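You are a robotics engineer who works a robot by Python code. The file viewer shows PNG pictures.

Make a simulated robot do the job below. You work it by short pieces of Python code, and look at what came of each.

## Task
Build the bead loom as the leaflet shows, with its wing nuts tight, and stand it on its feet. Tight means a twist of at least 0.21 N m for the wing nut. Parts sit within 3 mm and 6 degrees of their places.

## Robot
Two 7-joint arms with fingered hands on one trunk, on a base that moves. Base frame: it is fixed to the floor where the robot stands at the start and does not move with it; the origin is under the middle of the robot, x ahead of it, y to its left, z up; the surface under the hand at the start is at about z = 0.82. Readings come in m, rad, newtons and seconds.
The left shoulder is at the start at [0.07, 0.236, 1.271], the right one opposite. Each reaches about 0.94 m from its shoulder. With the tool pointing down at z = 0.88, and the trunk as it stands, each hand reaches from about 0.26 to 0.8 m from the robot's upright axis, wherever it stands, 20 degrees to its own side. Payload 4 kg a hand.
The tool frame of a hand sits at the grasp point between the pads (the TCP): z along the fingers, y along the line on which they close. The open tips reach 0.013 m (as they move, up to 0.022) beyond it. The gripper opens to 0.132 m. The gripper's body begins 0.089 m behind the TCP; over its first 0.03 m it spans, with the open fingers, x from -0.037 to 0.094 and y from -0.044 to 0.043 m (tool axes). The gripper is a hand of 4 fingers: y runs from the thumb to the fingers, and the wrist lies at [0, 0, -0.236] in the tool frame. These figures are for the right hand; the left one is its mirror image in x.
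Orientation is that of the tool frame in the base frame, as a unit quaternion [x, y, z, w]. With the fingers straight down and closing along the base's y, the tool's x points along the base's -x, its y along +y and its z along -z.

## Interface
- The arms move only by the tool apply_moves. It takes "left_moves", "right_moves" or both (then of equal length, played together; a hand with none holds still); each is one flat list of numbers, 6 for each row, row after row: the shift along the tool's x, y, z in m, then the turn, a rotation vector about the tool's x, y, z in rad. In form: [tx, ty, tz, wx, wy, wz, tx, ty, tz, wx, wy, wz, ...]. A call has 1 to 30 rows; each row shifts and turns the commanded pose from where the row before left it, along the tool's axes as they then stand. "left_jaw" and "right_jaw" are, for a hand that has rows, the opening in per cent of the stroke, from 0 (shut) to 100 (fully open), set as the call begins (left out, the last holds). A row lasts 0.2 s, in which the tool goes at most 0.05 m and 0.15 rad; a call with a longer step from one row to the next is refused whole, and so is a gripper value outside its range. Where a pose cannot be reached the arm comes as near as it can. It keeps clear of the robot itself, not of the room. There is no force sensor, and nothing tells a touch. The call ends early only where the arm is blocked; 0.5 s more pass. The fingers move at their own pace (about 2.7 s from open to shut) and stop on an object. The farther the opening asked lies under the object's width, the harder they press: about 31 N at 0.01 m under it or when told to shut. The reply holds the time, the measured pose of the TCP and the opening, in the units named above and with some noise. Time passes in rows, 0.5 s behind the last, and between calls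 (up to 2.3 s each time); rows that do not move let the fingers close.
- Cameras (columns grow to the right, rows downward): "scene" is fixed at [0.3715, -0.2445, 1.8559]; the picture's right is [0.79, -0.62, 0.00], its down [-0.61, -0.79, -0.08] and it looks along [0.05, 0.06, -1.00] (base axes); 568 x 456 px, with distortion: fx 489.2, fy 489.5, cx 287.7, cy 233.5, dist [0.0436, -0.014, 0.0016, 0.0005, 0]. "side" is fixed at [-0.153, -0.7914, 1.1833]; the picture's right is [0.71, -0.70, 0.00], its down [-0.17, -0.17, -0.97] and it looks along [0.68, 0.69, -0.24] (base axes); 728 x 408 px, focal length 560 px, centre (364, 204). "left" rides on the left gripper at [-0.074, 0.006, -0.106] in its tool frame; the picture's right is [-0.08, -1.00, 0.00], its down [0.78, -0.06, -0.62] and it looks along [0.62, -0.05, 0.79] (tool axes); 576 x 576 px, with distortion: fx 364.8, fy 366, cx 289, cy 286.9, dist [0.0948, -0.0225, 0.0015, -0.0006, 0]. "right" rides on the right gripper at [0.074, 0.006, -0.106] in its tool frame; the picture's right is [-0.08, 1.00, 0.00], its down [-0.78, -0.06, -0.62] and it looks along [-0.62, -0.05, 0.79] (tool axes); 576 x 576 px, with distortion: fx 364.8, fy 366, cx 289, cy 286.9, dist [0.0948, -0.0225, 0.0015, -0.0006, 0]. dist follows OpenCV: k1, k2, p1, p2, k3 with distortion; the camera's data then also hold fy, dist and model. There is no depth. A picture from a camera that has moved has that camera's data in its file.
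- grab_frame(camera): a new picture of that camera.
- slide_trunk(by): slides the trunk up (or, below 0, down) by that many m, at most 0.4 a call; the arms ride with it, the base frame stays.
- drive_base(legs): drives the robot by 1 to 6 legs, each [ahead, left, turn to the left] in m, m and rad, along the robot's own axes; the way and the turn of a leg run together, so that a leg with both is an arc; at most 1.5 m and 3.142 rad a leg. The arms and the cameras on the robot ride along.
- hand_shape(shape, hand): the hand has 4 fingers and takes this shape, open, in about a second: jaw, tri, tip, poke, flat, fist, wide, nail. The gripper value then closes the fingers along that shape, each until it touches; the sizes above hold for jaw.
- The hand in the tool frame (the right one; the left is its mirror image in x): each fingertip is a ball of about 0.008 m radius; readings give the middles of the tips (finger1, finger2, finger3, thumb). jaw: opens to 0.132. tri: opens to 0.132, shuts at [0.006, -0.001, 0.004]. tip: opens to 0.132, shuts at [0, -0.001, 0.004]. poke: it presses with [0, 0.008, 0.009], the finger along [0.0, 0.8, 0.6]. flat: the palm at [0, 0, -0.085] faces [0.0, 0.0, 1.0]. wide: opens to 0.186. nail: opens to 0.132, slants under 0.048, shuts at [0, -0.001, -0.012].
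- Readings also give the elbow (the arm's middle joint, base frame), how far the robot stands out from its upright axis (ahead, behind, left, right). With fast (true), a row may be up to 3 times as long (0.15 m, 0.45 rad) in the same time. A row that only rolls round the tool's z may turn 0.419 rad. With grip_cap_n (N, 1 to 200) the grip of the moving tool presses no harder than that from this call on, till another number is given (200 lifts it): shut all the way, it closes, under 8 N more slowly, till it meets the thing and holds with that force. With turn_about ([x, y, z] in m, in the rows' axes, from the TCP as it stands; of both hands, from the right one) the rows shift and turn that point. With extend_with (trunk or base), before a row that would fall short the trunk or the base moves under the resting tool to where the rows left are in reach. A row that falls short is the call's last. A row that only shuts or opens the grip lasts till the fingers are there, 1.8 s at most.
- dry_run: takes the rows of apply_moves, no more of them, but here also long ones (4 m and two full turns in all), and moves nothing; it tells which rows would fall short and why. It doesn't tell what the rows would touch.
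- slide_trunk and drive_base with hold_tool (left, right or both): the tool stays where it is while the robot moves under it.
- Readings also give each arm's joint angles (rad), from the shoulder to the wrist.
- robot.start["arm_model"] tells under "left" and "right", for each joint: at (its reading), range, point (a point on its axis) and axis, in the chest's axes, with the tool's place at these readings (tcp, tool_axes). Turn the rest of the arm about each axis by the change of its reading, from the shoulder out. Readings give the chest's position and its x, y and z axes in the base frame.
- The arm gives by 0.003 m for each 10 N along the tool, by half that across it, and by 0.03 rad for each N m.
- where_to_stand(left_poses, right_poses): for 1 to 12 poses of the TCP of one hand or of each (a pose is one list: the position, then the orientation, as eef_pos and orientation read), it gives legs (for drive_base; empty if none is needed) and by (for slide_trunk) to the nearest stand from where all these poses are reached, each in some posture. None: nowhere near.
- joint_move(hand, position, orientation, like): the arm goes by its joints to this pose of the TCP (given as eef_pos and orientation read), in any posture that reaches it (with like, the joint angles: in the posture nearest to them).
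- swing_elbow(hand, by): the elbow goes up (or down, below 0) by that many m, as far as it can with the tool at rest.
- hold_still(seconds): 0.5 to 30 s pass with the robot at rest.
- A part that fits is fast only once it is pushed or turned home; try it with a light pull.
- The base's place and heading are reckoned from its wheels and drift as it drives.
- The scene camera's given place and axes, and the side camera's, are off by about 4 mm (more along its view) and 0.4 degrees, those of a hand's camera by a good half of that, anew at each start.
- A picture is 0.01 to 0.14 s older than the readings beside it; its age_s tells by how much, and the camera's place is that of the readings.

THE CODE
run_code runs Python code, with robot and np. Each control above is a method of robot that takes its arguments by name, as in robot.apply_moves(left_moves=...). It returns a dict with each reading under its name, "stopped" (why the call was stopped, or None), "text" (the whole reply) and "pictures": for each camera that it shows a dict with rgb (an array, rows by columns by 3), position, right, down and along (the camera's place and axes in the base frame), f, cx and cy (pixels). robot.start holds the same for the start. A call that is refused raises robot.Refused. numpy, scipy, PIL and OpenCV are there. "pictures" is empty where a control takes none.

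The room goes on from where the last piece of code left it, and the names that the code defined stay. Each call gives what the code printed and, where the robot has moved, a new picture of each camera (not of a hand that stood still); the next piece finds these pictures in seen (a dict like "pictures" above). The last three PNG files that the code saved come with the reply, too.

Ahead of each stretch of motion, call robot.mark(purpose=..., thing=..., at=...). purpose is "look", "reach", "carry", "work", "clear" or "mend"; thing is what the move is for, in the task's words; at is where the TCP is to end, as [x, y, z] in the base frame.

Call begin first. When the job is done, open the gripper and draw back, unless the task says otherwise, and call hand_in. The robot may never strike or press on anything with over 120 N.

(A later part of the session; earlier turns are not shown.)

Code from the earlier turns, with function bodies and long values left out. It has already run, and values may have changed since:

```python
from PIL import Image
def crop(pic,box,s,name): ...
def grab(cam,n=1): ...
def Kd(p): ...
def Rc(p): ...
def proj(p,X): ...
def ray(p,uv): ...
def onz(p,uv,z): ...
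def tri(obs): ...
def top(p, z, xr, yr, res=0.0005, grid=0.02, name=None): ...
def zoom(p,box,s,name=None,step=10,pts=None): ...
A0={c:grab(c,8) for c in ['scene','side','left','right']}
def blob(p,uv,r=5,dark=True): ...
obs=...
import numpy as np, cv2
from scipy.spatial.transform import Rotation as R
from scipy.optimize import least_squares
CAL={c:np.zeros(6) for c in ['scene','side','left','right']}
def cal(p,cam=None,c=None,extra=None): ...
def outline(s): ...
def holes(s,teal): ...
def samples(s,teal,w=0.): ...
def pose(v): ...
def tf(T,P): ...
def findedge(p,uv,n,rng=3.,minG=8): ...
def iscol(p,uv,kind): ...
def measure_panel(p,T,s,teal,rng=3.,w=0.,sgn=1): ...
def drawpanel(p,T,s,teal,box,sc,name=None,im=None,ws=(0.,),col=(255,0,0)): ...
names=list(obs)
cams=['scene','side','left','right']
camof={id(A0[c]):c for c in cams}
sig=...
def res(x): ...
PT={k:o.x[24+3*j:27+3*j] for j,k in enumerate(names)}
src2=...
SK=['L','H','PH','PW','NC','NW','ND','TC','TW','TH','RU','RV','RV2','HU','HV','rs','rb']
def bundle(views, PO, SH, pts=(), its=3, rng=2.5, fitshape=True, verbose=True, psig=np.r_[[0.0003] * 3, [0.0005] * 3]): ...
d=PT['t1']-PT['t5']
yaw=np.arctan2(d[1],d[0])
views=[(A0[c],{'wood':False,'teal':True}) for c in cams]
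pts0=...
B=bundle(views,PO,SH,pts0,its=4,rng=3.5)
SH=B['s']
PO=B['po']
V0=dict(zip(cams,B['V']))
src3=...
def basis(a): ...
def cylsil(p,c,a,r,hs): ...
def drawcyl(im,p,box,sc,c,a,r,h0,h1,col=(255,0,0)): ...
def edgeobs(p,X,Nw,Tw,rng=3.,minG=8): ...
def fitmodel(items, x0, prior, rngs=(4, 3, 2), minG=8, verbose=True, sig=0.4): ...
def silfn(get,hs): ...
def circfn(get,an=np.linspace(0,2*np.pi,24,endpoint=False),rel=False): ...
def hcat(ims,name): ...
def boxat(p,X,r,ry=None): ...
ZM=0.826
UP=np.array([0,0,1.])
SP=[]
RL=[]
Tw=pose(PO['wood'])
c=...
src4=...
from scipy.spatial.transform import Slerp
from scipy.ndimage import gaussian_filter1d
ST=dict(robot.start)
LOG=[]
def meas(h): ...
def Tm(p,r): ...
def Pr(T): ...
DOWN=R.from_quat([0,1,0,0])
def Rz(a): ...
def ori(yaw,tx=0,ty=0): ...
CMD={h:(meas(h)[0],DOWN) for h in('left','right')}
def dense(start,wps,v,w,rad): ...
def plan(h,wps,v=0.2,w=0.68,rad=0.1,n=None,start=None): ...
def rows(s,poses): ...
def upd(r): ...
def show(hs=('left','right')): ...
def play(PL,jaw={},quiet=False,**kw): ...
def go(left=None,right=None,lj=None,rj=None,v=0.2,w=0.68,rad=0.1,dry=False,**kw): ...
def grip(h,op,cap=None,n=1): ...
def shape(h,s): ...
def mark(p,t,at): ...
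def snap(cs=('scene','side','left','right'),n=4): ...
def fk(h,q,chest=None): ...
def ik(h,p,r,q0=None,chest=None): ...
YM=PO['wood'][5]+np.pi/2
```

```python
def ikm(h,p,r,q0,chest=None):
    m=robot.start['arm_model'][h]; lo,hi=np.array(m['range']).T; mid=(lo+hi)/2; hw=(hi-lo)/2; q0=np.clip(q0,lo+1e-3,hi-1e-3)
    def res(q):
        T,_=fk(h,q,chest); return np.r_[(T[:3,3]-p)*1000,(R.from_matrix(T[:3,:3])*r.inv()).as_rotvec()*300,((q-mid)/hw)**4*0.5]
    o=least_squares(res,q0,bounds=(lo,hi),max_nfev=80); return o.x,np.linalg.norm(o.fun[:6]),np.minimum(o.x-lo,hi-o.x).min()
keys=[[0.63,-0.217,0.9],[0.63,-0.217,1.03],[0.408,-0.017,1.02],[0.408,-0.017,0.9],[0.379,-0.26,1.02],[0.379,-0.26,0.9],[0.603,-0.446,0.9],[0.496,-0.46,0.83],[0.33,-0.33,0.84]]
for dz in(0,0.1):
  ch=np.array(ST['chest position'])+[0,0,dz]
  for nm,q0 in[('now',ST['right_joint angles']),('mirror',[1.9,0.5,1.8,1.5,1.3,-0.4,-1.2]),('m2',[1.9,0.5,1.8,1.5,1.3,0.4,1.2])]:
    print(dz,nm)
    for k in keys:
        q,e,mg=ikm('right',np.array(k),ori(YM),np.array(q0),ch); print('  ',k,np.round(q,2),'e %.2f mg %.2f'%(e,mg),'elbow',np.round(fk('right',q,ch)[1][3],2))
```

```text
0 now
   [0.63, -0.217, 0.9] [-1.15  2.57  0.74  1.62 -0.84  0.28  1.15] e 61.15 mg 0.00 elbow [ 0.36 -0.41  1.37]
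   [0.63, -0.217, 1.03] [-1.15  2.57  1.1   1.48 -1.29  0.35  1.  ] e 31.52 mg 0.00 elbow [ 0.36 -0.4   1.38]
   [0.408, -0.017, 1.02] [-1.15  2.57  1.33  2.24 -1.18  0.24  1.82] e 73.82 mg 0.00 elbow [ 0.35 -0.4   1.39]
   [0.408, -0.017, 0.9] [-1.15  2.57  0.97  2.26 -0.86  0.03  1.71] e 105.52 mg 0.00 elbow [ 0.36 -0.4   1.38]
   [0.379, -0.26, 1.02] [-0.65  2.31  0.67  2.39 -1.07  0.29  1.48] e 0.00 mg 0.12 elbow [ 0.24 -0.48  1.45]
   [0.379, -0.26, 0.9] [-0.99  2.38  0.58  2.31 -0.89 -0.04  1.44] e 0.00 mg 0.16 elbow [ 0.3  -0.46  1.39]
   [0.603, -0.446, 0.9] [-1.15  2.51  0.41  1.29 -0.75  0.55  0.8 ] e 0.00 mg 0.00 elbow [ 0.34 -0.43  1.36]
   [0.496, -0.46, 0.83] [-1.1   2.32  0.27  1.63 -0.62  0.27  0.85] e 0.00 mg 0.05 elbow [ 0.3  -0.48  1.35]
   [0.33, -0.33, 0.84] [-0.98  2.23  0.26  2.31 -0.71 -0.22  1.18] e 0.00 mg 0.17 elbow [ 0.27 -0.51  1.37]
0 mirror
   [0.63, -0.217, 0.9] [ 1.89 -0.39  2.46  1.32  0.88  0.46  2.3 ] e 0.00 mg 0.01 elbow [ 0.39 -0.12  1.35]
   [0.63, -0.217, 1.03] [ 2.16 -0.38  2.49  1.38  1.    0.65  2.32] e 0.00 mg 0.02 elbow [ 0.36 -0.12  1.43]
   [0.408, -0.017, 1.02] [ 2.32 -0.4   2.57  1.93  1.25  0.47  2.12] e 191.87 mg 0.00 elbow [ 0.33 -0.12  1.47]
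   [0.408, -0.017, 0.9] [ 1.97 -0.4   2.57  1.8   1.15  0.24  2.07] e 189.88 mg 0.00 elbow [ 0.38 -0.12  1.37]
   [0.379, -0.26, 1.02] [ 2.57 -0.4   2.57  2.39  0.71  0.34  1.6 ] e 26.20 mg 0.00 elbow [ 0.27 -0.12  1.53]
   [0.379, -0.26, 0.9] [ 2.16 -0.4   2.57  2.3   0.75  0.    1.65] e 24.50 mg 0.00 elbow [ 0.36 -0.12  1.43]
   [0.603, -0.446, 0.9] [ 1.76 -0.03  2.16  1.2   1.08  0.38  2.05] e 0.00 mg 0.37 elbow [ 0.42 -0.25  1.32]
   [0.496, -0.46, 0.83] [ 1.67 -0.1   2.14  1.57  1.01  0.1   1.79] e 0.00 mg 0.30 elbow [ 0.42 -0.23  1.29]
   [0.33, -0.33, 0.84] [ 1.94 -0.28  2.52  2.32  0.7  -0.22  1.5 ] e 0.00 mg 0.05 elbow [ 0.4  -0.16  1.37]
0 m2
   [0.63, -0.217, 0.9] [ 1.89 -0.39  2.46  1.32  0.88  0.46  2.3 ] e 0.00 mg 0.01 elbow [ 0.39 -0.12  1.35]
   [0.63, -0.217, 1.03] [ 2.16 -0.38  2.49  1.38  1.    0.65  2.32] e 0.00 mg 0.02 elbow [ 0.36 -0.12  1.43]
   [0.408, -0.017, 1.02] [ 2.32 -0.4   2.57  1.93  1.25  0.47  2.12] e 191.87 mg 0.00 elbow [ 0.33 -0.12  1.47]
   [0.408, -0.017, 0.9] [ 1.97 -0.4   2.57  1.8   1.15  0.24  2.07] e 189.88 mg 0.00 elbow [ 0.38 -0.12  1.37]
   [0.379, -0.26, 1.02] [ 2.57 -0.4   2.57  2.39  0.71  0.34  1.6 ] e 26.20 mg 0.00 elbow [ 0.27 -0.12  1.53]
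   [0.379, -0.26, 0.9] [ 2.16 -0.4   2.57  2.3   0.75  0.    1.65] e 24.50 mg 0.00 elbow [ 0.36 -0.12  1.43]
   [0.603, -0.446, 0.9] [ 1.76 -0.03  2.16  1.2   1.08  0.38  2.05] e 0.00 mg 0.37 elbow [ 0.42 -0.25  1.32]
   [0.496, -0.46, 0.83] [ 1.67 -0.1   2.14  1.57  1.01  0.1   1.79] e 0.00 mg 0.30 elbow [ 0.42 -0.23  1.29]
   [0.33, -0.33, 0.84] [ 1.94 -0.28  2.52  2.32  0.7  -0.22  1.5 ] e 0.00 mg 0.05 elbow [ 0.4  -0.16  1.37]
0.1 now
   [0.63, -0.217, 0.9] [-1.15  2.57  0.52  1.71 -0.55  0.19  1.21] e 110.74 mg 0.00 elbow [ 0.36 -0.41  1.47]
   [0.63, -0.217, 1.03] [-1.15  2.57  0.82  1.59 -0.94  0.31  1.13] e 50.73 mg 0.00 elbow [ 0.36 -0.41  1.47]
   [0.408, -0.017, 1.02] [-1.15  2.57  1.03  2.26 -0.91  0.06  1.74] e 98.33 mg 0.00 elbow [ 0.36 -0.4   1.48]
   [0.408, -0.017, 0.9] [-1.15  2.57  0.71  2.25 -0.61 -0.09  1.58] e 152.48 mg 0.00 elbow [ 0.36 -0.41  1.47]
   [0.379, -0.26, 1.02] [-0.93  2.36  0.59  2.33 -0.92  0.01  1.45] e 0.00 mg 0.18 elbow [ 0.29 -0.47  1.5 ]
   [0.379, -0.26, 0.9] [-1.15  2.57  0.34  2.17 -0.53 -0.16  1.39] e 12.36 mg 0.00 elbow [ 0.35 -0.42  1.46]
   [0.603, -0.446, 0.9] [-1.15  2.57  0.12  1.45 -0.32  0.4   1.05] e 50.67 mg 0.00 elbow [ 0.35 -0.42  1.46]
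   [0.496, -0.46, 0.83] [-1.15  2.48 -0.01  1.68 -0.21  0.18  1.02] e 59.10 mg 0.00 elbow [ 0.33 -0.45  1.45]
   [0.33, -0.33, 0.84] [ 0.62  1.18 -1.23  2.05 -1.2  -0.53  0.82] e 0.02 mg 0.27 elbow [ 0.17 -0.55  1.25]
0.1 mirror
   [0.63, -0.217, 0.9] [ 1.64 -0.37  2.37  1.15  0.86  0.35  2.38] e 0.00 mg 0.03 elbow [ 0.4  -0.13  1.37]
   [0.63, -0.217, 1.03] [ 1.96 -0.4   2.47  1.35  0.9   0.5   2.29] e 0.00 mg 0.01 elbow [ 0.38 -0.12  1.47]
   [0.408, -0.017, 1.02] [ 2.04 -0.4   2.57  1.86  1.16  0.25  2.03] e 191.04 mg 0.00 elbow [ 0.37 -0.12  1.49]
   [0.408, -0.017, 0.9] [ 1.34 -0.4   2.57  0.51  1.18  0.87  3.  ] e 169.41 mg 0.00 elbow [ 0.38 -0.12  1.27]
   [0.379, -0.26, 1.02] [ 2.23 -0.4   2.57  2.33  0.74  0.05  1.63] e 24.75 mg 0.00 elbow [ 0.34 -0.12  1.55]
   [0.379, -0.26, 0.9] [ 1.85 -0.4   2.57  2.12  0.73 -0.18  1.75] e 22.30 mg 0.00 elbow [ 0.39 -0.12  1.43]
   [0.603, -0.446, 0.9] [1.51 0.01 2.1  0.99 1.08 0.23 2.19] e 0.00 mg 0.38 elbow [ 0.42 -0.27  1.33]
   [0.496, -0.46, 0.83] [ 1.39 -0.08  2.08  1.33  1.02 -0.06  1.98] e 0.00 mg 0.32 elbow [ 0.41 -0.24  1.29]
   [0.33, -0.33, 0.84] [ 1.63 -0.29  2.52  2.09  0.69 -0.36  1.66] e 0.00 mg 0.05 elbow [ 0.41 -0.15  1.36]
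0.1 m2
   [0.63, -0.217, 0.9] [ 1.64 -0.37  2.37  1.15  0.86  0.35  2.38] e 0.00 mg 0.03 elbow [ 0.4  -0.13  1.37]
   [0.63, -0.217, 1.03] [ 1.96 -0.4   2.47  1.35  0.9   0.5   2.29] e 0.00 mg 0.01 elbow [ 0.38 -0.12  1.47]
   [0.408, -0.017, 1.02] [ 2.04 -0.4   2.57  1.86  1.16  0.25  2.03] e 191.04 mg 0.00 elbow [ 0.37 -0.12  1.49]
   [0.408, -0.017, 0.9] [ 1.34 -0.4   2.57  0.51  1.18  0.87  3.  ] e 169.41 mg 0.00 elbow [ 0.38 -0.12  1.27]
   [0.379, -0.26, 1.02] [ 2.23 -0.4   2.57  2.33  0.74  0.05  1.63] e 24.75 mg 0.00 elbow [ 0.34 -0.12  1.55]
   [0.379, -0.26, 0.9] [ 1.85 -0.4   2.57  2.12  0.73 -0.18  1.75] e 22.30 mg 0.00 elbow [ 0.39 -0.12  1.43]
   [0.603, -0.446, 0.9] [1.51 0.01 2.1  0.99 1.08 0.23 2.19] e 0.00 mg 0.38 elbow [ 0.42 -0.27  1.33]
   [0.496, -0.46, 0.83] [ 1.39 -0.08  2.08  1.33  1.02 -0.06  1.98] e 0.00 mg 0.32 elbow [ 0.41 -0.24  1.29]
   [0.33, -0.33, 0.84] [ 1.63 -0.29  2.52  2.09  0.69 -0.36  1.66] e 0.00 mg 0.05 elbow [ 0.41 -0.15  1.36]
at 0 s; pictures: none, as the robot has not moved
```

```python
for dz in(0,0.08,0.15):
  ch=np.array(ST['chest position'])+[0,0,dz]
  print(dz)
  for k in keys:
        q,e,mg=ikm('right',np.array(k),ori(YM),np.array([1.9,0.6,-1.8,1.6,-1.2,0.3,1.2]),ch); print('  ',k,np.round(q,2),'e %.2f mg %.2f'%(e,mg),'elbow',np.round(fk('right',q,ch)[1][3],2))
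```

```text
0
   [0.63, -0.217, 0.9] [ 1.74  0.42 -2.11  1.25 -1.16  0.29  0.96] e 0.00 mg 0.30 elbow [ 0.4  -0.35  1.31]
   [0.63, -0.217, 1.03] [ 2.05  0.39 -2.25  1.33 -1.2   0.54  1.01] e 0.00 mg 0.26 elbow [ 0.37 -0.35  1.4 ]
   [0.408, -0.017, 1.02] [ 2.14  0.21 -1.98  2.06 -1.06  0.36  1.95] e 0.00 mg 0.40 elbow [ 0.37 -0.28  1.45]
   [0.408, -0.017, 0.9] [ 1.82  0.17 -2.04  1.98 -1.08  0.07  1.88] e 0.00 mg 0.38 elbow [ 0.41 -0.27  1.34]
   [0.379, -0.26, 1.02] [ 2.3   0.95 -2.2   2.39 -1.27  0.26  1.46] e 0.00 mg 0.13 elbow [ 0.25 -0.5   1.4 ]
   [0.379, -0.26, 0.9] [ 1.84  0.96 -2.13  2.29 -1.22 -0.1   1.38] e 0.00 mg 0.22 elbow [ 0.29 -0.51  1.31]
   [0.603, -0.446, 0.9] [ 1.73  0.8  -2.12  1.15 -1.22  0.28  0.49] e 0.00 mg 0.25 elbow [ 0.33 -0.47  1.3 ]
   [0.496, -0.46, 0.83] [ 1.54  1.12 -1.94  1.54 -1.17 -0.    0.54] e 0.00 mg 0.29 elbow [ 0.25 -0.54  1.25]
   [0.33, -0.33, 0.84] [ 1.5   1.27 -1.95  2.29 -1.23 -0.31  1.08] e 0.00 mg 0.22 elbow [ 0.2  -0.56  1.25]
0.08
   [0.63, -0.217, 0.9] [ 1.53  0.4  -2.02  1.1  -1.14  0.17  0.87] e 0.00 mg 0.33 elbow [ 0.4  -0.34  1.32]
   [0.63, -0.217, 1.03] [ 1.86  0.42 -2.16  1.3  -1.18  0.38  1.  ] e 0.00 mg 0.29 elbow [ 0.39 -0.35  1.43]
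   [0.408, -0.017, 1.02] [ 1.93  0.18 -2.03  2.02 -1.07  0.16  1.91] e 0.00 mg 0.39 elbow [ 0.4  -0.27  1.46]
   [0.408, -0.017, 0.9] [ 1.59  0.17 -2.05  1.85 -1.1  -0.1   1.77] e 0.00 mg 0.36 elbow [ 0.42 -0.27  1.34]
   [0.379, -0.26, 1.02] [ 2.    0.96 -2.16  2.34 -1.24  0.01  1.42] e 0.00 mg 0.17 elbow [ 0.28 -0.51  1.43]
   [0.379, -0.26, 0.9] [ 1.52  0.96 -2.02  2.15 -1.17 -0.28  1.26] e 0.00 mg 0.30 elbow [ 0.29 -0.5   1.33]
   [0.603, -0.446, 0.9] [ 1.5   0.77 -1.98  1.02 -1.15  0.19  0.42] e 0.00 mg 0.31 elbow [ 0.34 -0.46  1.32]
   [0.496, -0.46, 0.83] [ 1.24  1.05 -1.76  1.37 -1.07 -0.07  0.44] e 0.00 mg 0.39 elbow [ 0.26 -0.52  1.28]
   [0.33, -0.33, 0.84] [ 1.09  1.22 -1.74  2.11 -1.1  -0.45  0.92] e 0.00 mg 0.37 elbow [ 0.2  -0.55  1.28]
0.15
   [0.63, -0.217, 0.9] [ 1.35  0.34 -1.91  0.9  -1.11  0.08  0.73] e 0.00 mg 0.35 elbow [ 0.4  -0.32  1.34]
   [0.63, -0.217, 1.03] [ 1.69  0.42 -2.09  1.22 -1.16  0.26  0.95] e 0.00 mg 0.31 elbow [ 0.4  -0.35  1.44]
   [0.408, -0.017, 1.02] [ 1.74  0.17 -2.05  1.93 -1.09  0.    1.84] e 0.00 mg 0.38 elbow [ 0.41 -0.27  1.46]
   [0.408, -0.017, 0.9] [ 1.38  0.17 -2.02  1.69 -1.11 -0.24  1.62] e 0.00 mg 0.36 elbow [ 0.41 -0.27  1.34]
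   [0.379, -0.26, 1.02] [ 1.72  0.96 -2.09  2.24 -1.2  -0.17  1.34] e 0.00 mg 0.26 elbow [ 0.29 -0.51  1.44]
   [0.379, -0.26, 0.9] [ 1.24  0.93 -1.88  1.99 -1.11 -0.41  1.11] e 0.00 mg 0.36 elbow [ 0.29 -0.5   1.34]
   [0.603, -0.446, 0.9] [ 1.3   0.68 -1.85  0.8  -1.1   0.15  0.3 ] e 0.00 mg 0.37 elbow [ 0.35 -0.43  1.34]
   [0.496, -0.46, 0.83] [ 1.07  0.94 -1.71  1.18 -0.96 -0.07  0.35] e 0.00 mg 0.51 elbow [ 0.27 -0.5   1.31]
   [0.33, -0.33, 0.84] [ 0.78  1.14 -1.55  1.92 -0.97 -0.52  0.74] e 0.00 mg 0.49 elbow [ 0.19 -0.54  1.3 ]
at 0 s; pictures: none, as the robot has not moved
```

```python
q0=np.array(ST['right_joint angles'])
for tgt in([0.60,-0.217,1.0],[0.58,-0.24,1.05]):
  q1,e,mg=ikm('right',np.array(tgt),ori(YM),np.array([1.9,0.6,-1.8,1.6,-1.2,0.3,1.2])); print(q1)
  for s in np.linspace(0,1,11):
    T,p=fk('right',q0+(q1-q0)*s); print(round(s,1),T[:3,3],T[:3,2],p[3],p[5])
# leaflet corners
for a,b in[((346+0.,0),(0,0))]: pass
print(tri([(V0['scene'],(338,75)),(V0['side'],(387,231))]),tri([(V0['scene'],(443,242)),(V0['side'],(551,293))]))
print(tri([(V0['right'],(341,497)),(V0['side'],(616.5,124))]))
```

```text
[ 2.0123  0.4759 -2.199   1.489  -1.1881  0.4212  1.0887]
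0.0 [ 0.3779 -0.4413  1.1587] [ 0.0033  0.001  -1.    ] [ 0.0935 -0.5174  1.4758] [ 0.3772 -0.4416  1.395 ]
0.1 [ 0.3774 -0.4601  1.1264] [ 0.0642  0.1808 -0.9814] [ 0.0664 -0.5512  1.4206] [ 0.3623 -0.5029  1.3583]
0.2 [ 0.3873 -0.4535  1.0845] [ 0.1054  0.3502 -0.9307] [ 0.062  -0.5736  1.3595] [ 0.3625 -0.5363  1.3044]
0.3 [ 0.4079 -0.4224  1.0427] [ 0.1113  0.4941 -0.8622] [ 0.0807 -0.5837  1.3016] [ 0.3817 -0.5392  1.2464]
0.4 [ 0.4346 -0.3719  1.0084] [ 0.0762  0.5989 -0.7972] [ 0.1192 -0.5815  1.2556] [ 0.4167 -0.5134  1.1967]
0.5 [ 0.4612 -0.3111  0.9846] [ 0.0073  0.6523 -0.7579] [ 0.1716 -0.5675  1.2281] [ 0.4595 -0.4653  1.1637]
0.6 [ 0.4836 -0.2516  0.9699] [-0.0752  0.6452 -0.7603] [ 0.2298 -0.5429  1.2228] [ 0.5014 -0.4041  1.1495]
0.7 [ 0.5026 -0.2051  0.9613] [-0.1422  0.5723 -0.8076] [ 0.2853 -0.5094  1.2402] [ 0.5363 -0.3403  1.1521]
0.8 [ 0.5241 -0.1812  0.9584] [-0.1635  0.4341 -0.8859] [ 0.3304 -0.4687  1.2776] [ 0.5628 -0.2838  1.1677]
0.9 [ 0.5554 -0.1854  0.9671] [-0.1173  0.2382 -0.9641] [ 0.3591 -0.4227  1.3299] [ 0.5832 -0.2417  1.1949]
1.0 [ 0.6   -0.217  1.   ] [ 0.  0. -1.] [ 0.3678 -0.373   1.3906] [ 0.6001 -0.217   1.2363]
[ 2.1604  0.5371 -2.2487  1.5879 -1.214   0.492   1.0854]
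0.0 [ 0.3779 -0.4413  1.1587] [ 0.0033  0.001  -1.    ] [ 0.0935 -0.5174  1.4758] [ 0.3772 -0.4416  1.395 ]
0.1 [ 0.3746 -0.4585  1.1294] [ 0.0641  0.1797 -0.9816] [ 0.0638 -0.5504  1.4223] [ 0.3595 -0.501   1.3614]
0.2 [ 0.383  -0.4498  1.0916] [ 0.1058  0.3508 -0.9304] [ 0.0576 -0.5726  1.3626] [ 0.358  -0.5328  1.3114]
0.3 [ 0.4027 -0.4172  1.0552] [ 0.1117  0.4972 -0.8604] [ 0.0754 -0.5833  1.3065] [ 0.3764 -0.5348  1.2585]
0.4 [ 0.4287 -0.3667  1.0274] [ 0.0756  0.6032 -0.794 ] [ 0.1135 -0.5825  1.2632] [ 0.4109 -0.5093  1.2149]
0.5 [ 0.4544 -0.3077  1.0103] [ 0.0058  0.656  -0.7547] [ 0.1654 -0.5706  1.2395] [ 0.4531 -0.4628  1.1886]
0.6 [ 0.4756 -0.2516  1.0018] [-0.0761  0.6466 -0.759 ] [ 0.2224 -0.5487  1.2391] [ 0.4936 -0.4044  1.1811]
0.7 [ 0.4934 -0.2097  0.9984] [-0.1404  0.571  -0.8088] [ 0.2754 -0.5184  1.2621] [ 0.5266 -0.3447  1.1895]
0.8 [ 0.5133 -0.1913  1.0001] [-0.1579  0.4313 -0.8883] [ 0.3162 -0.4813  1.3051] [ 0.5507 -0.2932  1.2099]
0.9 [ 0.5417 -0.2015  1.0131] [-0.1106  0.2359 -0.9655] [ 0.3388 -0.439   1.3625] [ 0.5679 -0.2573  1.2412]
1.0 [ 0.58 -0.24  1.05] [ 0.  0. -1.] [ 0.3397 -0.3932  1.4269] [ 0.5801 -0.24    1.2863]
(array([0.7205, 0.0242, 0.8183]), [array([0.6, 0.1]), array([-0.6,  0. ])]) (array([ 0.6701, -0.3956,  0.8137]), [array([-0.4, -0.1]), array([ 0.6, -0.1])])
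(array([ 0.7758, -0.4206,  1.077 ]), [array([-5.6,  9.2]), array([-6. ,  4.7])])
at 0 s; pictures: none, as the robot has not moved
```

```python
LW=(np.array([0.43,0.17,0.985]),ori(np.pi/2+YM,0,0.42))
mark('clear','room for the spacers',LW[0])
go(left=[LW],w=0.7)
mark('reach','spacer',[0.60,-0.22,1.03])
shape('right','tip')
q1,e,mg=ikm('right',np.array([0.60,-0.22,1.03]),ori(YM),np.array([1.9,0.6,-1.8,1.6,-1.2,0.3,1.2]))
r=robot.joint_move(hand='right',position=[0.60,-0.22,1.03],orientation=[float(x) for x in ori(YM).as_quat()],like=[float(x) for x in q1]); upd(r); print(r['text'])
CMD['right']=(np.array([0.60,-0.22,1.03]),ori(YM)); show()
A1=snap()
```

```text
t 3.5 rows 12
left pos [0.4293 0.1728 0.9858] err mm [-0.7  2.8  0.8] rot err mrad [-1.  -0.9 -1.9] open 0.1318 j [ 1.82  1.05 -1.86  2.16 -1.08  0.28 -0.53]
None 0.1322 [[ 0.024   0.1001 -0.0093]
 [ 0.0001  0.0747  0.0048]
 [-0.023   0.1001 -0.011 ]
 [ 0.     -0.0761  0.0037]]
t: 10.0
left_eef_pos: [0.4282, 0.1739, 0.986]
left_orientation: [-0.649, 0.731, -0.139, -0.156]
left_opening: 0.1318
left_shape: jaw
left_fingertips: [[-0.0231, 0.0735, 0.0056], [0.0002, 0.0743, 0.0054], [0.0227, 0.0739, 0.0049], [0.0001, -0.0758, 0.0037]]
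left_joint angles: [1.806, 1.061, -1.843, 2.169, -1.089, 0.279, -0.534]
left_elbow: [0.2617, 0.5258, 1.3043]
right_eef_pos: [0.6001, -0.2205, 1.029]
right_orientation: [0.059, 0.998, 0.002, -0.001]
right_opening: 0.1321
right_shape: tip
right_fingertips: [[0.023, 0.1027, -0.0119], [0.0001, 0.0747, 0.0048], [-0.0227, 0.1022, -0.0119], [0.0, -0.0761, 0.0037]]
right_joint angles: [2.061, 0.497, -2.171, 1.501, -1.246, 0.452, 1.065]
right_elbow: [0.3582, -0.3805, 1.406]
trunk travel left (down, up): [-0.75, 0.19]
robot x, y, heading: [0.0007, 0.0003, 0.002]
stands out: [0.655, 0.288, 0.598, 0.463]
chest position: [0.0044, 0.0006, 1.2699]
chest axes: [[1.0, 0.0, -0.0036], [0.0, 1.0, -0.0004], [0.0036, 0.0004, 1.0]]
left pos [0.4282 0.1739 0.986 ] err mm [-1.8  3.9  1. ] rot err mrad [-1.2 -0.6 -0.6] open 0.1318 j [ 1.81  1.06 -1.84  2.17 -1.09  0.28 -0.53]
right pos [ 0.6001 -0.2205  1.029 ] err mm [ 0.1 -0.5 -1. ] rot err mrad [ 4.1  1.8 -0.1] open 0.1321 j [ 2.06  0.5  -2.17  1.5  -1.25  0.45  1.06]
at 10 s; pictures: scene, right, left, side
```

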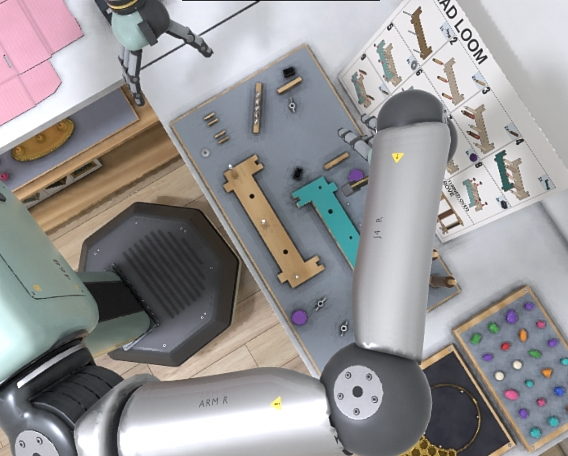

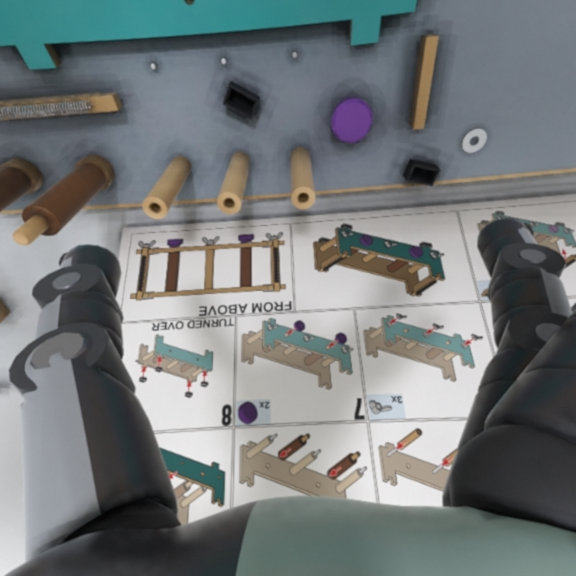

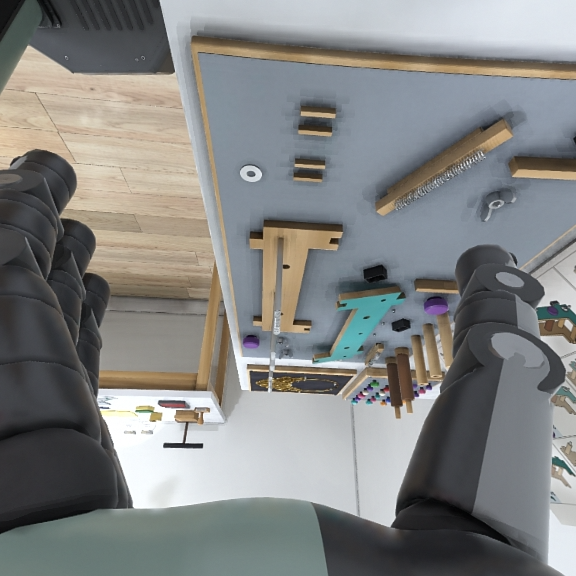

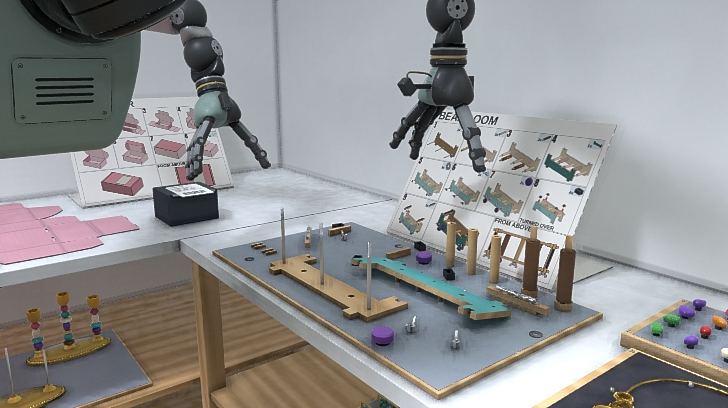

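```python
im=zoom(A1['right'],(120,205,500,505),4,None,0); Image.fromarray(im[::-1,::-1]).save('a.png')
zoom(A1['right'],(0,20,500,250),3,'b.png',20)
im=zoom(A1['left'],(230,90,540,420),4,'c.png',20)
for A in(A0,A1):
  for h in('left','right'):
    p=A[h]; raw=p.get('raw',p); st=p.get('st',robot.start); q=R.from_quat(st[h+'_orientation'])
    print(h,q.inv().apply(raw['position']-np.array(st[h+'_eef_pos'])),q.inv().apply(np.array([raw['right'],raw['down'],raw['along']])).ravel())
```

```text
left [-0.0736  0.0065 -0.1055] [-0.0779 -0.997  -0.0013  0.7832 -0.0604 -0.6189  0.6169 -0.0493  0.7855]
right [ 0.0743  0.0044 -0.1074] [-0.0783  0.9969  0.0012 -0.7851 -0.0609 -0.6164 -0.6145 -0.0491  0.7874]
left [-0.0717  0.0056 -0.1055] [-0.0733 -0.9973  0.0003  0.7851 -0.058  -0.6166  0.615  -0.0449  0.7872]
right [ 0.0752  0.0061 -0.1078] [-0.0775  0.997  -0.0002 -0.7852 -0.0612 -0.6161 -0.6144 -0.0475  0.7877]
at 10 s; pictures: a.png, b.png, c.png
```

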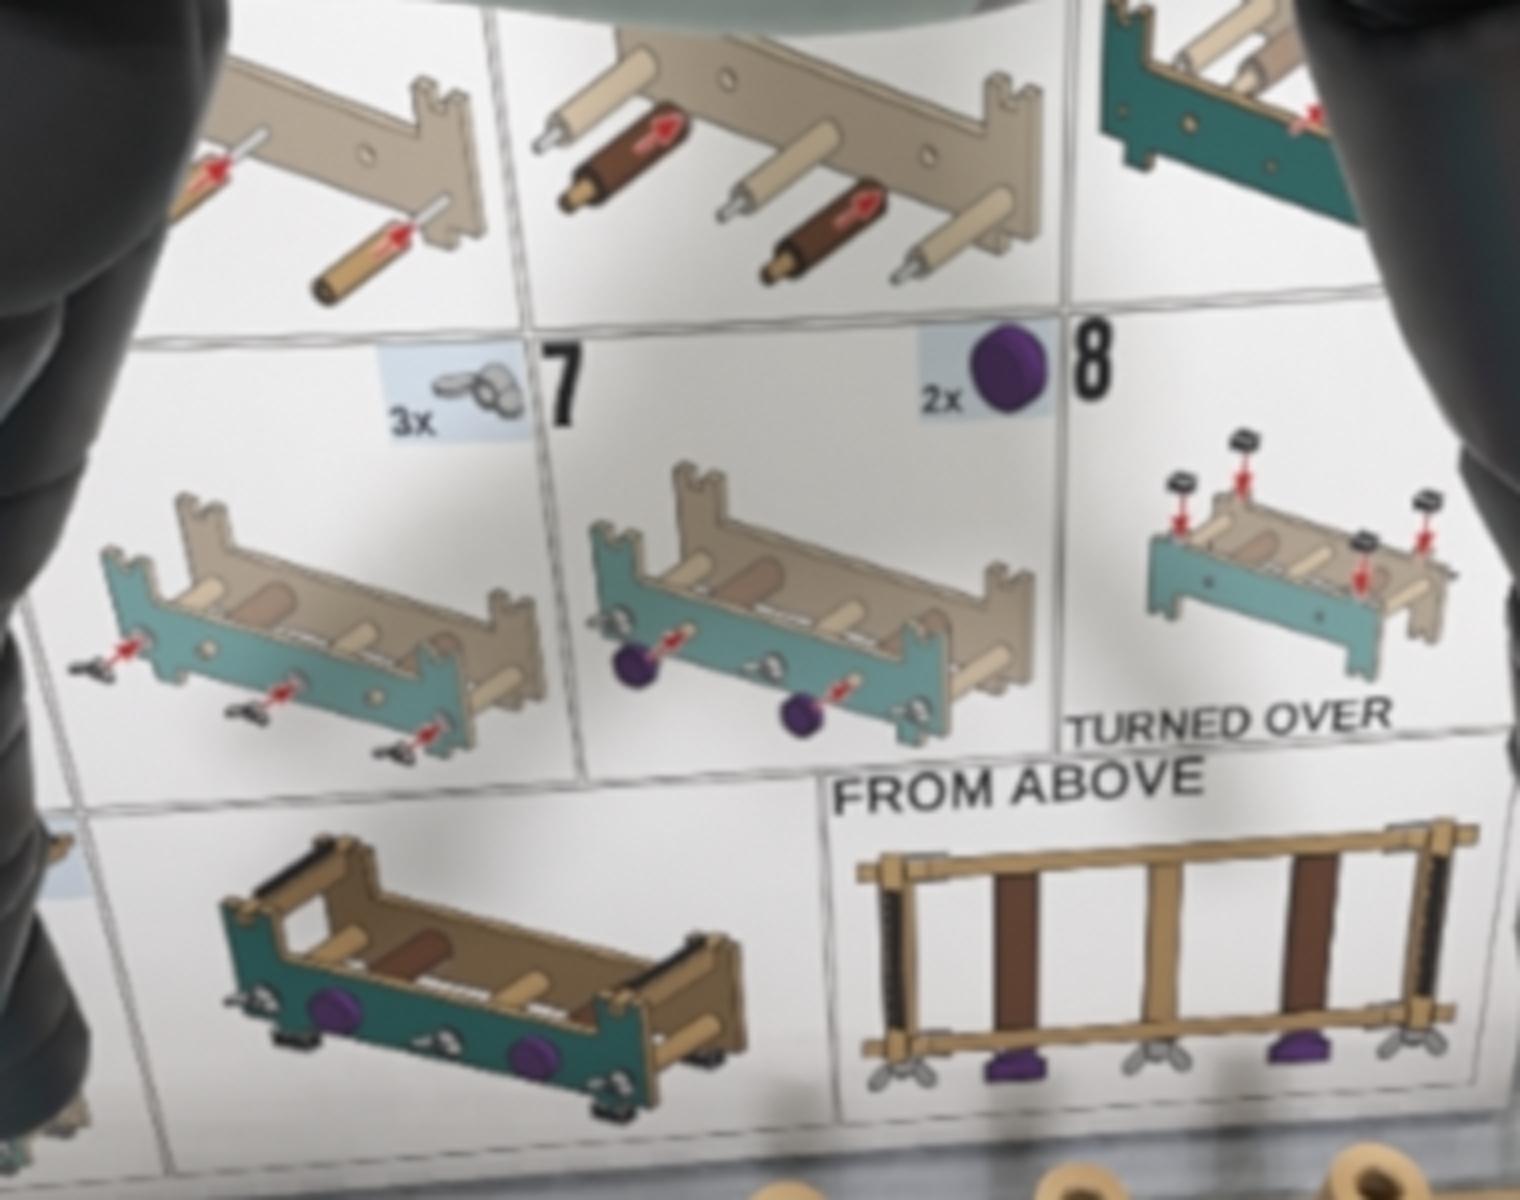

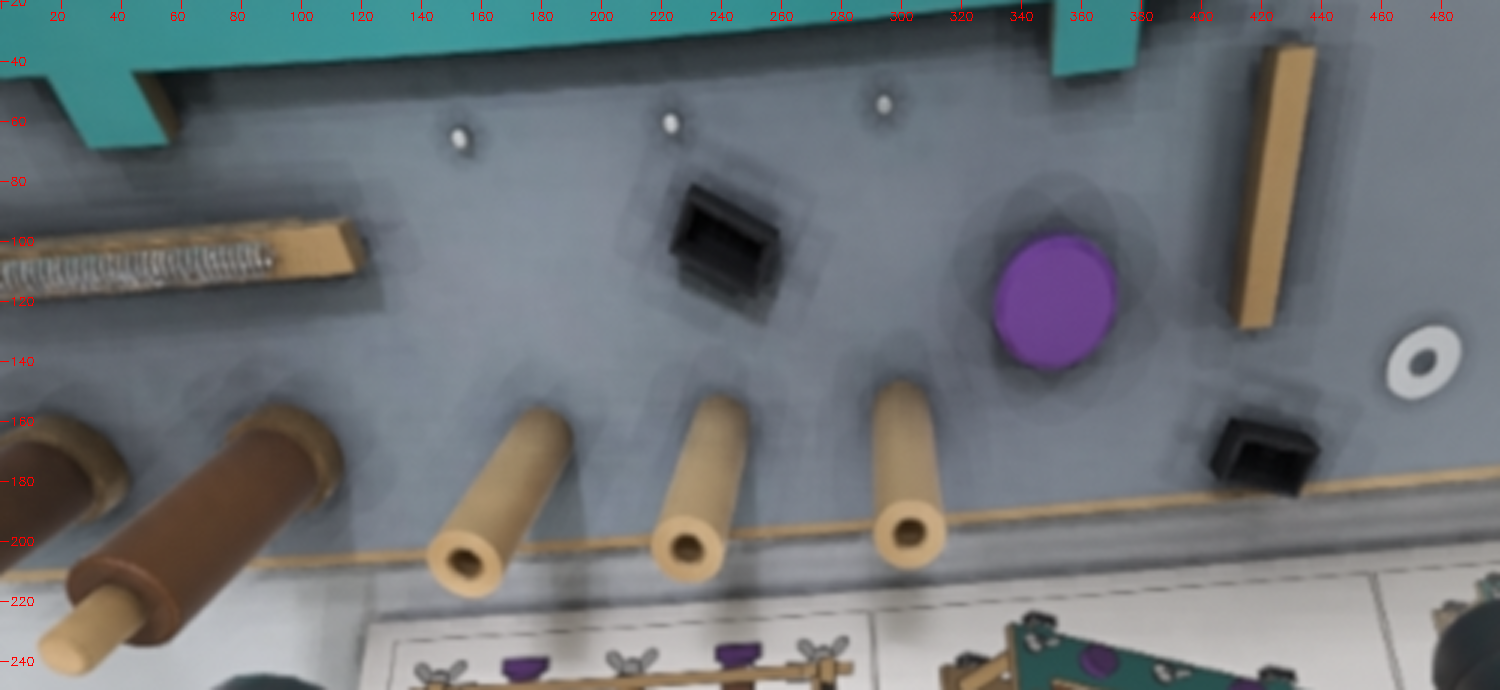

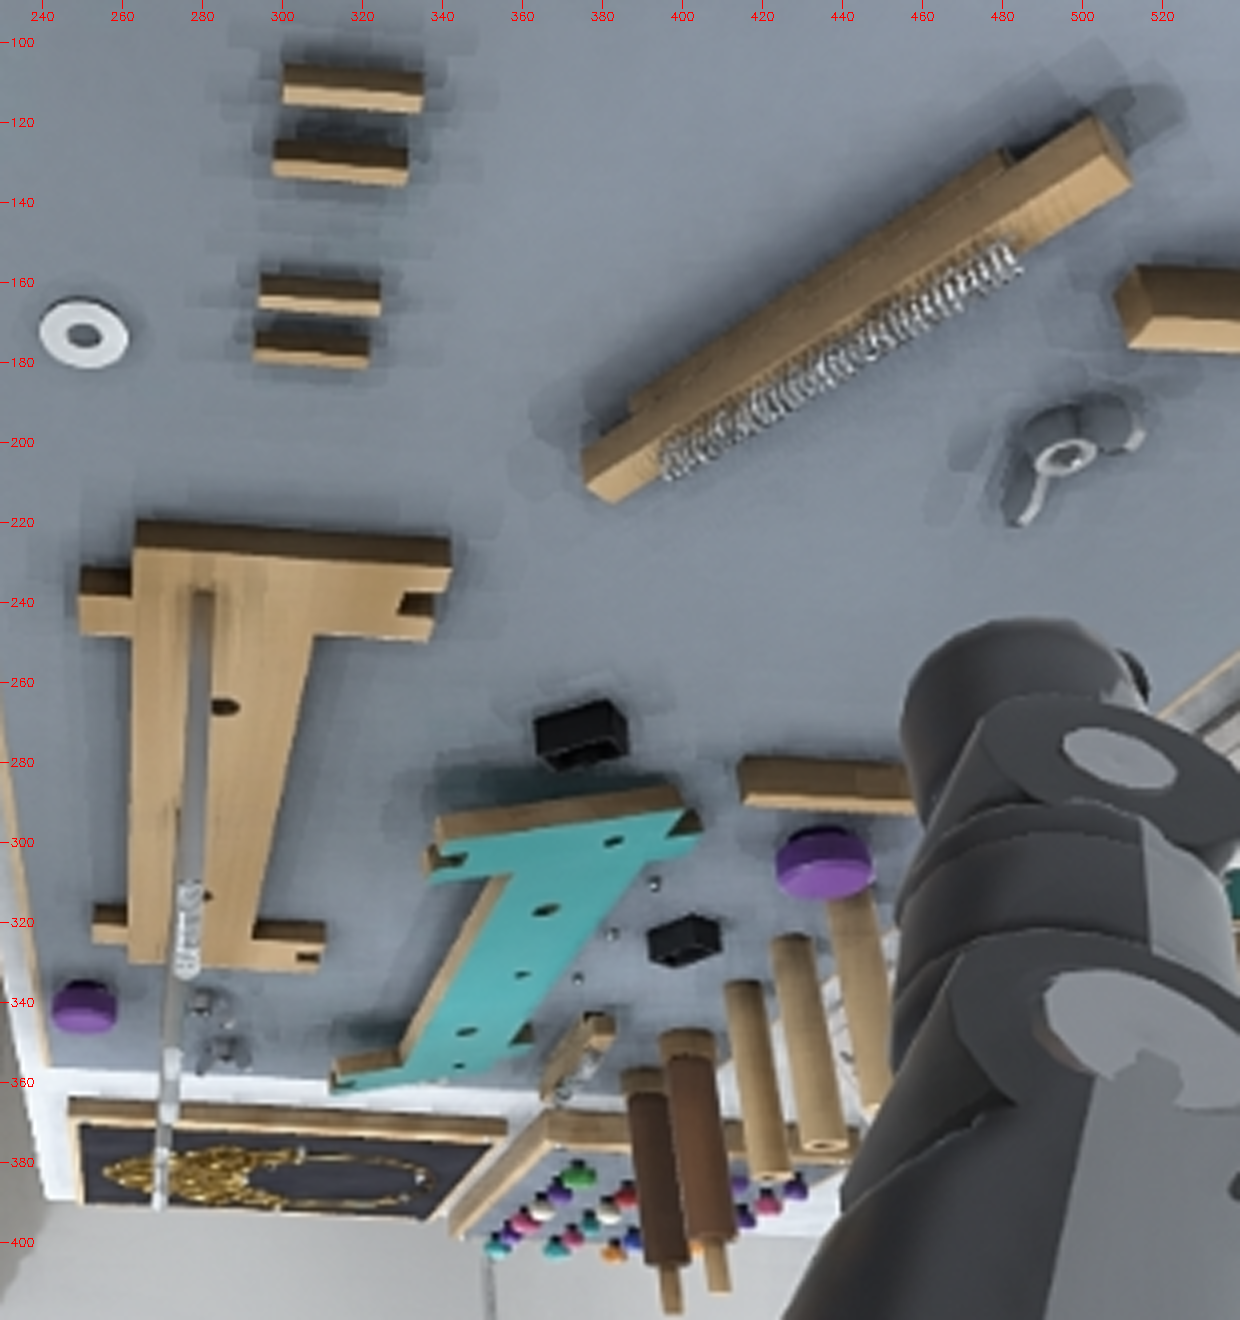

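```python
print(seen['right']['position'],A1['right']['raw']['position'],ST['right_eef_pos'])
print(seen['left']['position'],A1['left']['raw']['position'],ST['left_eef_pos'])
def ell(p,c,r,a=UP,rngs=(4,2.5,2),an=np.linspace(0,2*np.pi,32,endpoint=False),rel=False):
    # image point of a circle's centre
    c=np.array(c,float); e,f,_=basis(a)
    x=fitmodel([(p,circfn(lambda x:(c+x[0]*e+x[1]*f,a,x[2]),an,rel))],[0,0,r],[0.004,0.004,0.001],rngs,verbose=False)
    return proj(p,c+x[0]*e+x[1]*f),x[2]
views=[(A0[c],{'wood':False,'teal':True}) for c in cams]+[(A1['left'],{'wood':False,'teal':True}),(A1['right'],{'teal':True})]
pts=[list(o) for o in pts0]
def addpt(j,vi,uv0,z,r,sg=0.25):
    p=cal(views[vi][0]); uv,rr=ell(p,onz(p,uv0,z),r); print(j,vi,uv,rr); pts[j].append((vi,uv,sg))
addpt(3,4,(250.3,172.8),0.827,0.009); addpt(5,5,(474,140),0.827,0.009)
addpt(6,5,(302.7,197.5),0.906,0.003); addpt(7,5,(228.7,202),0.906,0.003); addpt(8,5,(154.5,207),0.906,0.003)
pts[6].append((4,(448,364),1.5)); pts[7].append((4,(434.7,375.5),0.5)); pts[8].append((4,(422.3,383.2),0.6))
B=bundle(views,PO,SH,pts,its=3,rng=3.5,psig=np.r_[[0.0006]*3,[0.001]*3])
print({k:round(float(v)*1000,1) for k,v in B['s'].items()}); print(B['po']); print(B['cal']); print(B['pts']); print(B['ex'])
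```

```text
[ 0.5263 -0.206   1.137 ] [ 0.5263 -0.206   1.137 ] [0.6001, -0.2205, 1.029]
[0.4354 0.2824 1.053 ] [0.4354 0.2824 1.053 ] [0.4282, 0.1739, 0.986]
3 4 [250.5137 173.5389] 0.00907670814571768
5 5 [473.9973 140.4916] 0.00908820150835898
6 5 [302.758  197.2973] 0.003493351212152591
7 5 [228.7379 202.5822] 0.003477189278080339
8 5 [154.8294 207.3912] 0.003512206869575051
0 scene wood 160 med px 0.05
0 scene teal 150 med px 0.07
1 side wood 155 med px 0.10
1 side teal 177 med px 0.12
2 left wood 152 med px 0.09
2 left teal 129 med px 0.10
3 right wood 60 med px 0.08
3 right teal 132 med px 0.11
4 left wood 155 med px 0.12
4 left teal 190 med px 0.08
5 right teal 57 med px 0.06
{'L': 140.0, 'H': 48.0, 'PH': 78.0, 'PW': 32.2, 'NC': 123.9, 'NW': 10.3, 'ND': 9.9, 'TC': 110.0, 'TW': 18.3, 'TH': 13.9, 'T': 9.0, 'RU': 121.9, 'RV': 18.1, 'RV2': 18.1, 'HU': 68.0, 'HV': 26.0, 'rs': 3.0, 'rb': 4.9}
{'wood': array([ 0.3771, -0.1389,  0.8382,  0.0001,  0.0001, -1.6895]), 'teal': array([ 0.5369, -0.2714,  0.8408,  0.2089, -0.0005,  1.4526])}
{'scene': array([ 0.0007, -0.0005,  0.003 ,  0.0016,  0.0014, -0.002 ]), 'side': array([ 0.0012, -0.0006,  0.0043, -0.0046, -0.0022, -0.0008]), 'left': array([ 0.0027,  0.0001, -0.0015, -0.002 ,  0.0039,  0.0012]), 'right': array([-0.0017,  0.0011, -0.0014, -0.0028, -0.0014, -0.0015])}
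[[ 0.4098 -0.0201  0.9394]
 [ 0.3959 -0.1406  0.9395]
 [ 0.3793 -0.2643  0.9408]
 [ 0.39    0.0607  0.8306]
 [ 0.4969 -0.4619  0.8302]
 [ 0.6466 -0.0809  0.8298]
 [ 0.6296 -0.2191  0.9096]
 [ 0.6242 -0.2688  0.9084]
 [ 0.6183 -0.3184  0.9086]]
[[ 0.0002  0.0001  0.0004 -0.0004 -0.0007  0.0008]
 [ 0.0004  0.0002 -0.0004 -0.0002  0.0003 -0.0002]
 [ 0.0002 -0.0001 -0.0004  0.0002  0.0011 -0.0006]
 [-0.0006 -0.      0.0004 -0.0001 -0.0005  0.    ]]
at 10 s; pictures: none, as the robot has not moved
```

```python
CAL.update(B['cal']); PO=B['po']
SH.update(L=0.140,H=0.048,PH=0.078,PW=0.032,NC=0.124,NW=0.0103,ND=0.010,TC=0.110,TW=0.018,TH=0.014,RU=0.122,RV=0.018,RV2=0.018,HU=0.068,HV=0.026,rs=0.003,rb=0.0049)
ZM=0.829; SPp=B['pts'][6:9,:2].copy(); YM=PO['wood'][5]+np.pi/2
# nominal camera mounts -> tool pose from the camera's data
_r=np.array([-0.0780,0.99695,0]); _a=np.array([-0.6148,-0.0481,0.7872]); _a-=_r*(_a@_r); _a/=np.linalg.norm(_a)
MNT={'right':(np.array([0.074,0.006,-0.106]),np.array([_r,np.cross(_a,_r),_a]))}
_r2=_r*[1,-1,1]; _a2=_a*[-1,1,1]; MNT['left']=(np.array([-0.074,0.006,-0.106]),np.array([_r2,np.cross(_a2,_r2),_a2]))
def toolof(p):
    raw=p.get('raw',p); t,M=MNT[p['cam']]; Rt=Rc(raw).T@M; T=np.eye(4); T[:3,:3]=Rt; T[:3,3]=raw['position']-Rt@t; return T
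print(toolof(A1['right'])[:3,3],toolof(A1['left'])[:3,3])
o=ori(YM); g=np.r_[SPp[0],0.9015]+o.apply([0,0.001,0])
mark('reach','spacer',g)
go(right=[(g+[0,0,0.035],o)],rj=0.028,v=0.065)
print(np.array(ST['right_fingertips']))
A2=snap(('right','side'))
p=A2['right']; Tt=toolof(p); print(Tt[:3,3])
tips=tf(Tt,np.array(ST['right_fingertips']))
box=np.array([190,150,400,360]); im=zoom(p,box,5,None,20)
for t in tips[[1,3]]:
    v=t-p['position']; drawcyl(im,p,box,5,t,v,0.008,0,0.0001)
drawcyl(im,p,box,5,np.r_[SPp[0],ZM],UP,0.0077,0,0.08,(0,255,0)); Image.fromarray(im).save('a.png')
zoom(A2['side'],(380,100,520,280),5,'b.png',20,pts=tips);
```

```text
[ 0.5988 -0.2202  1.0308] [0.4279 0.1716 0.9865]
t 12.3 rows 9
right pos [ 0.6301 -0.2175  0.9362] err mm [ 0.4  0.6 -0.3] rot err mrad [-2.1 -1.9 -1.4] open 0.0328 j [ 1.86  0.42 -2.2   1.33 -1.13  0.37  1.02]
[[ 0.023   0.1027 -0.0119]
 [ 0.0004  0.0186  0.0041]
 [-0.0227  0.1022 -0.0119]
 [ 0.0001 -0.028   0.0028]]
[ 0.6295 -0.2176  0.9358]
<string>:5: RuntimeWarning: invalid value encountered in divide
<string>:6: RuntimeWarning: divide by zero encountered in divide
<string>:7: RuntimeWarning: invalid value encountered in sqrt
at 12 s; pictures: scene, right, side, a.png, b.png
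```

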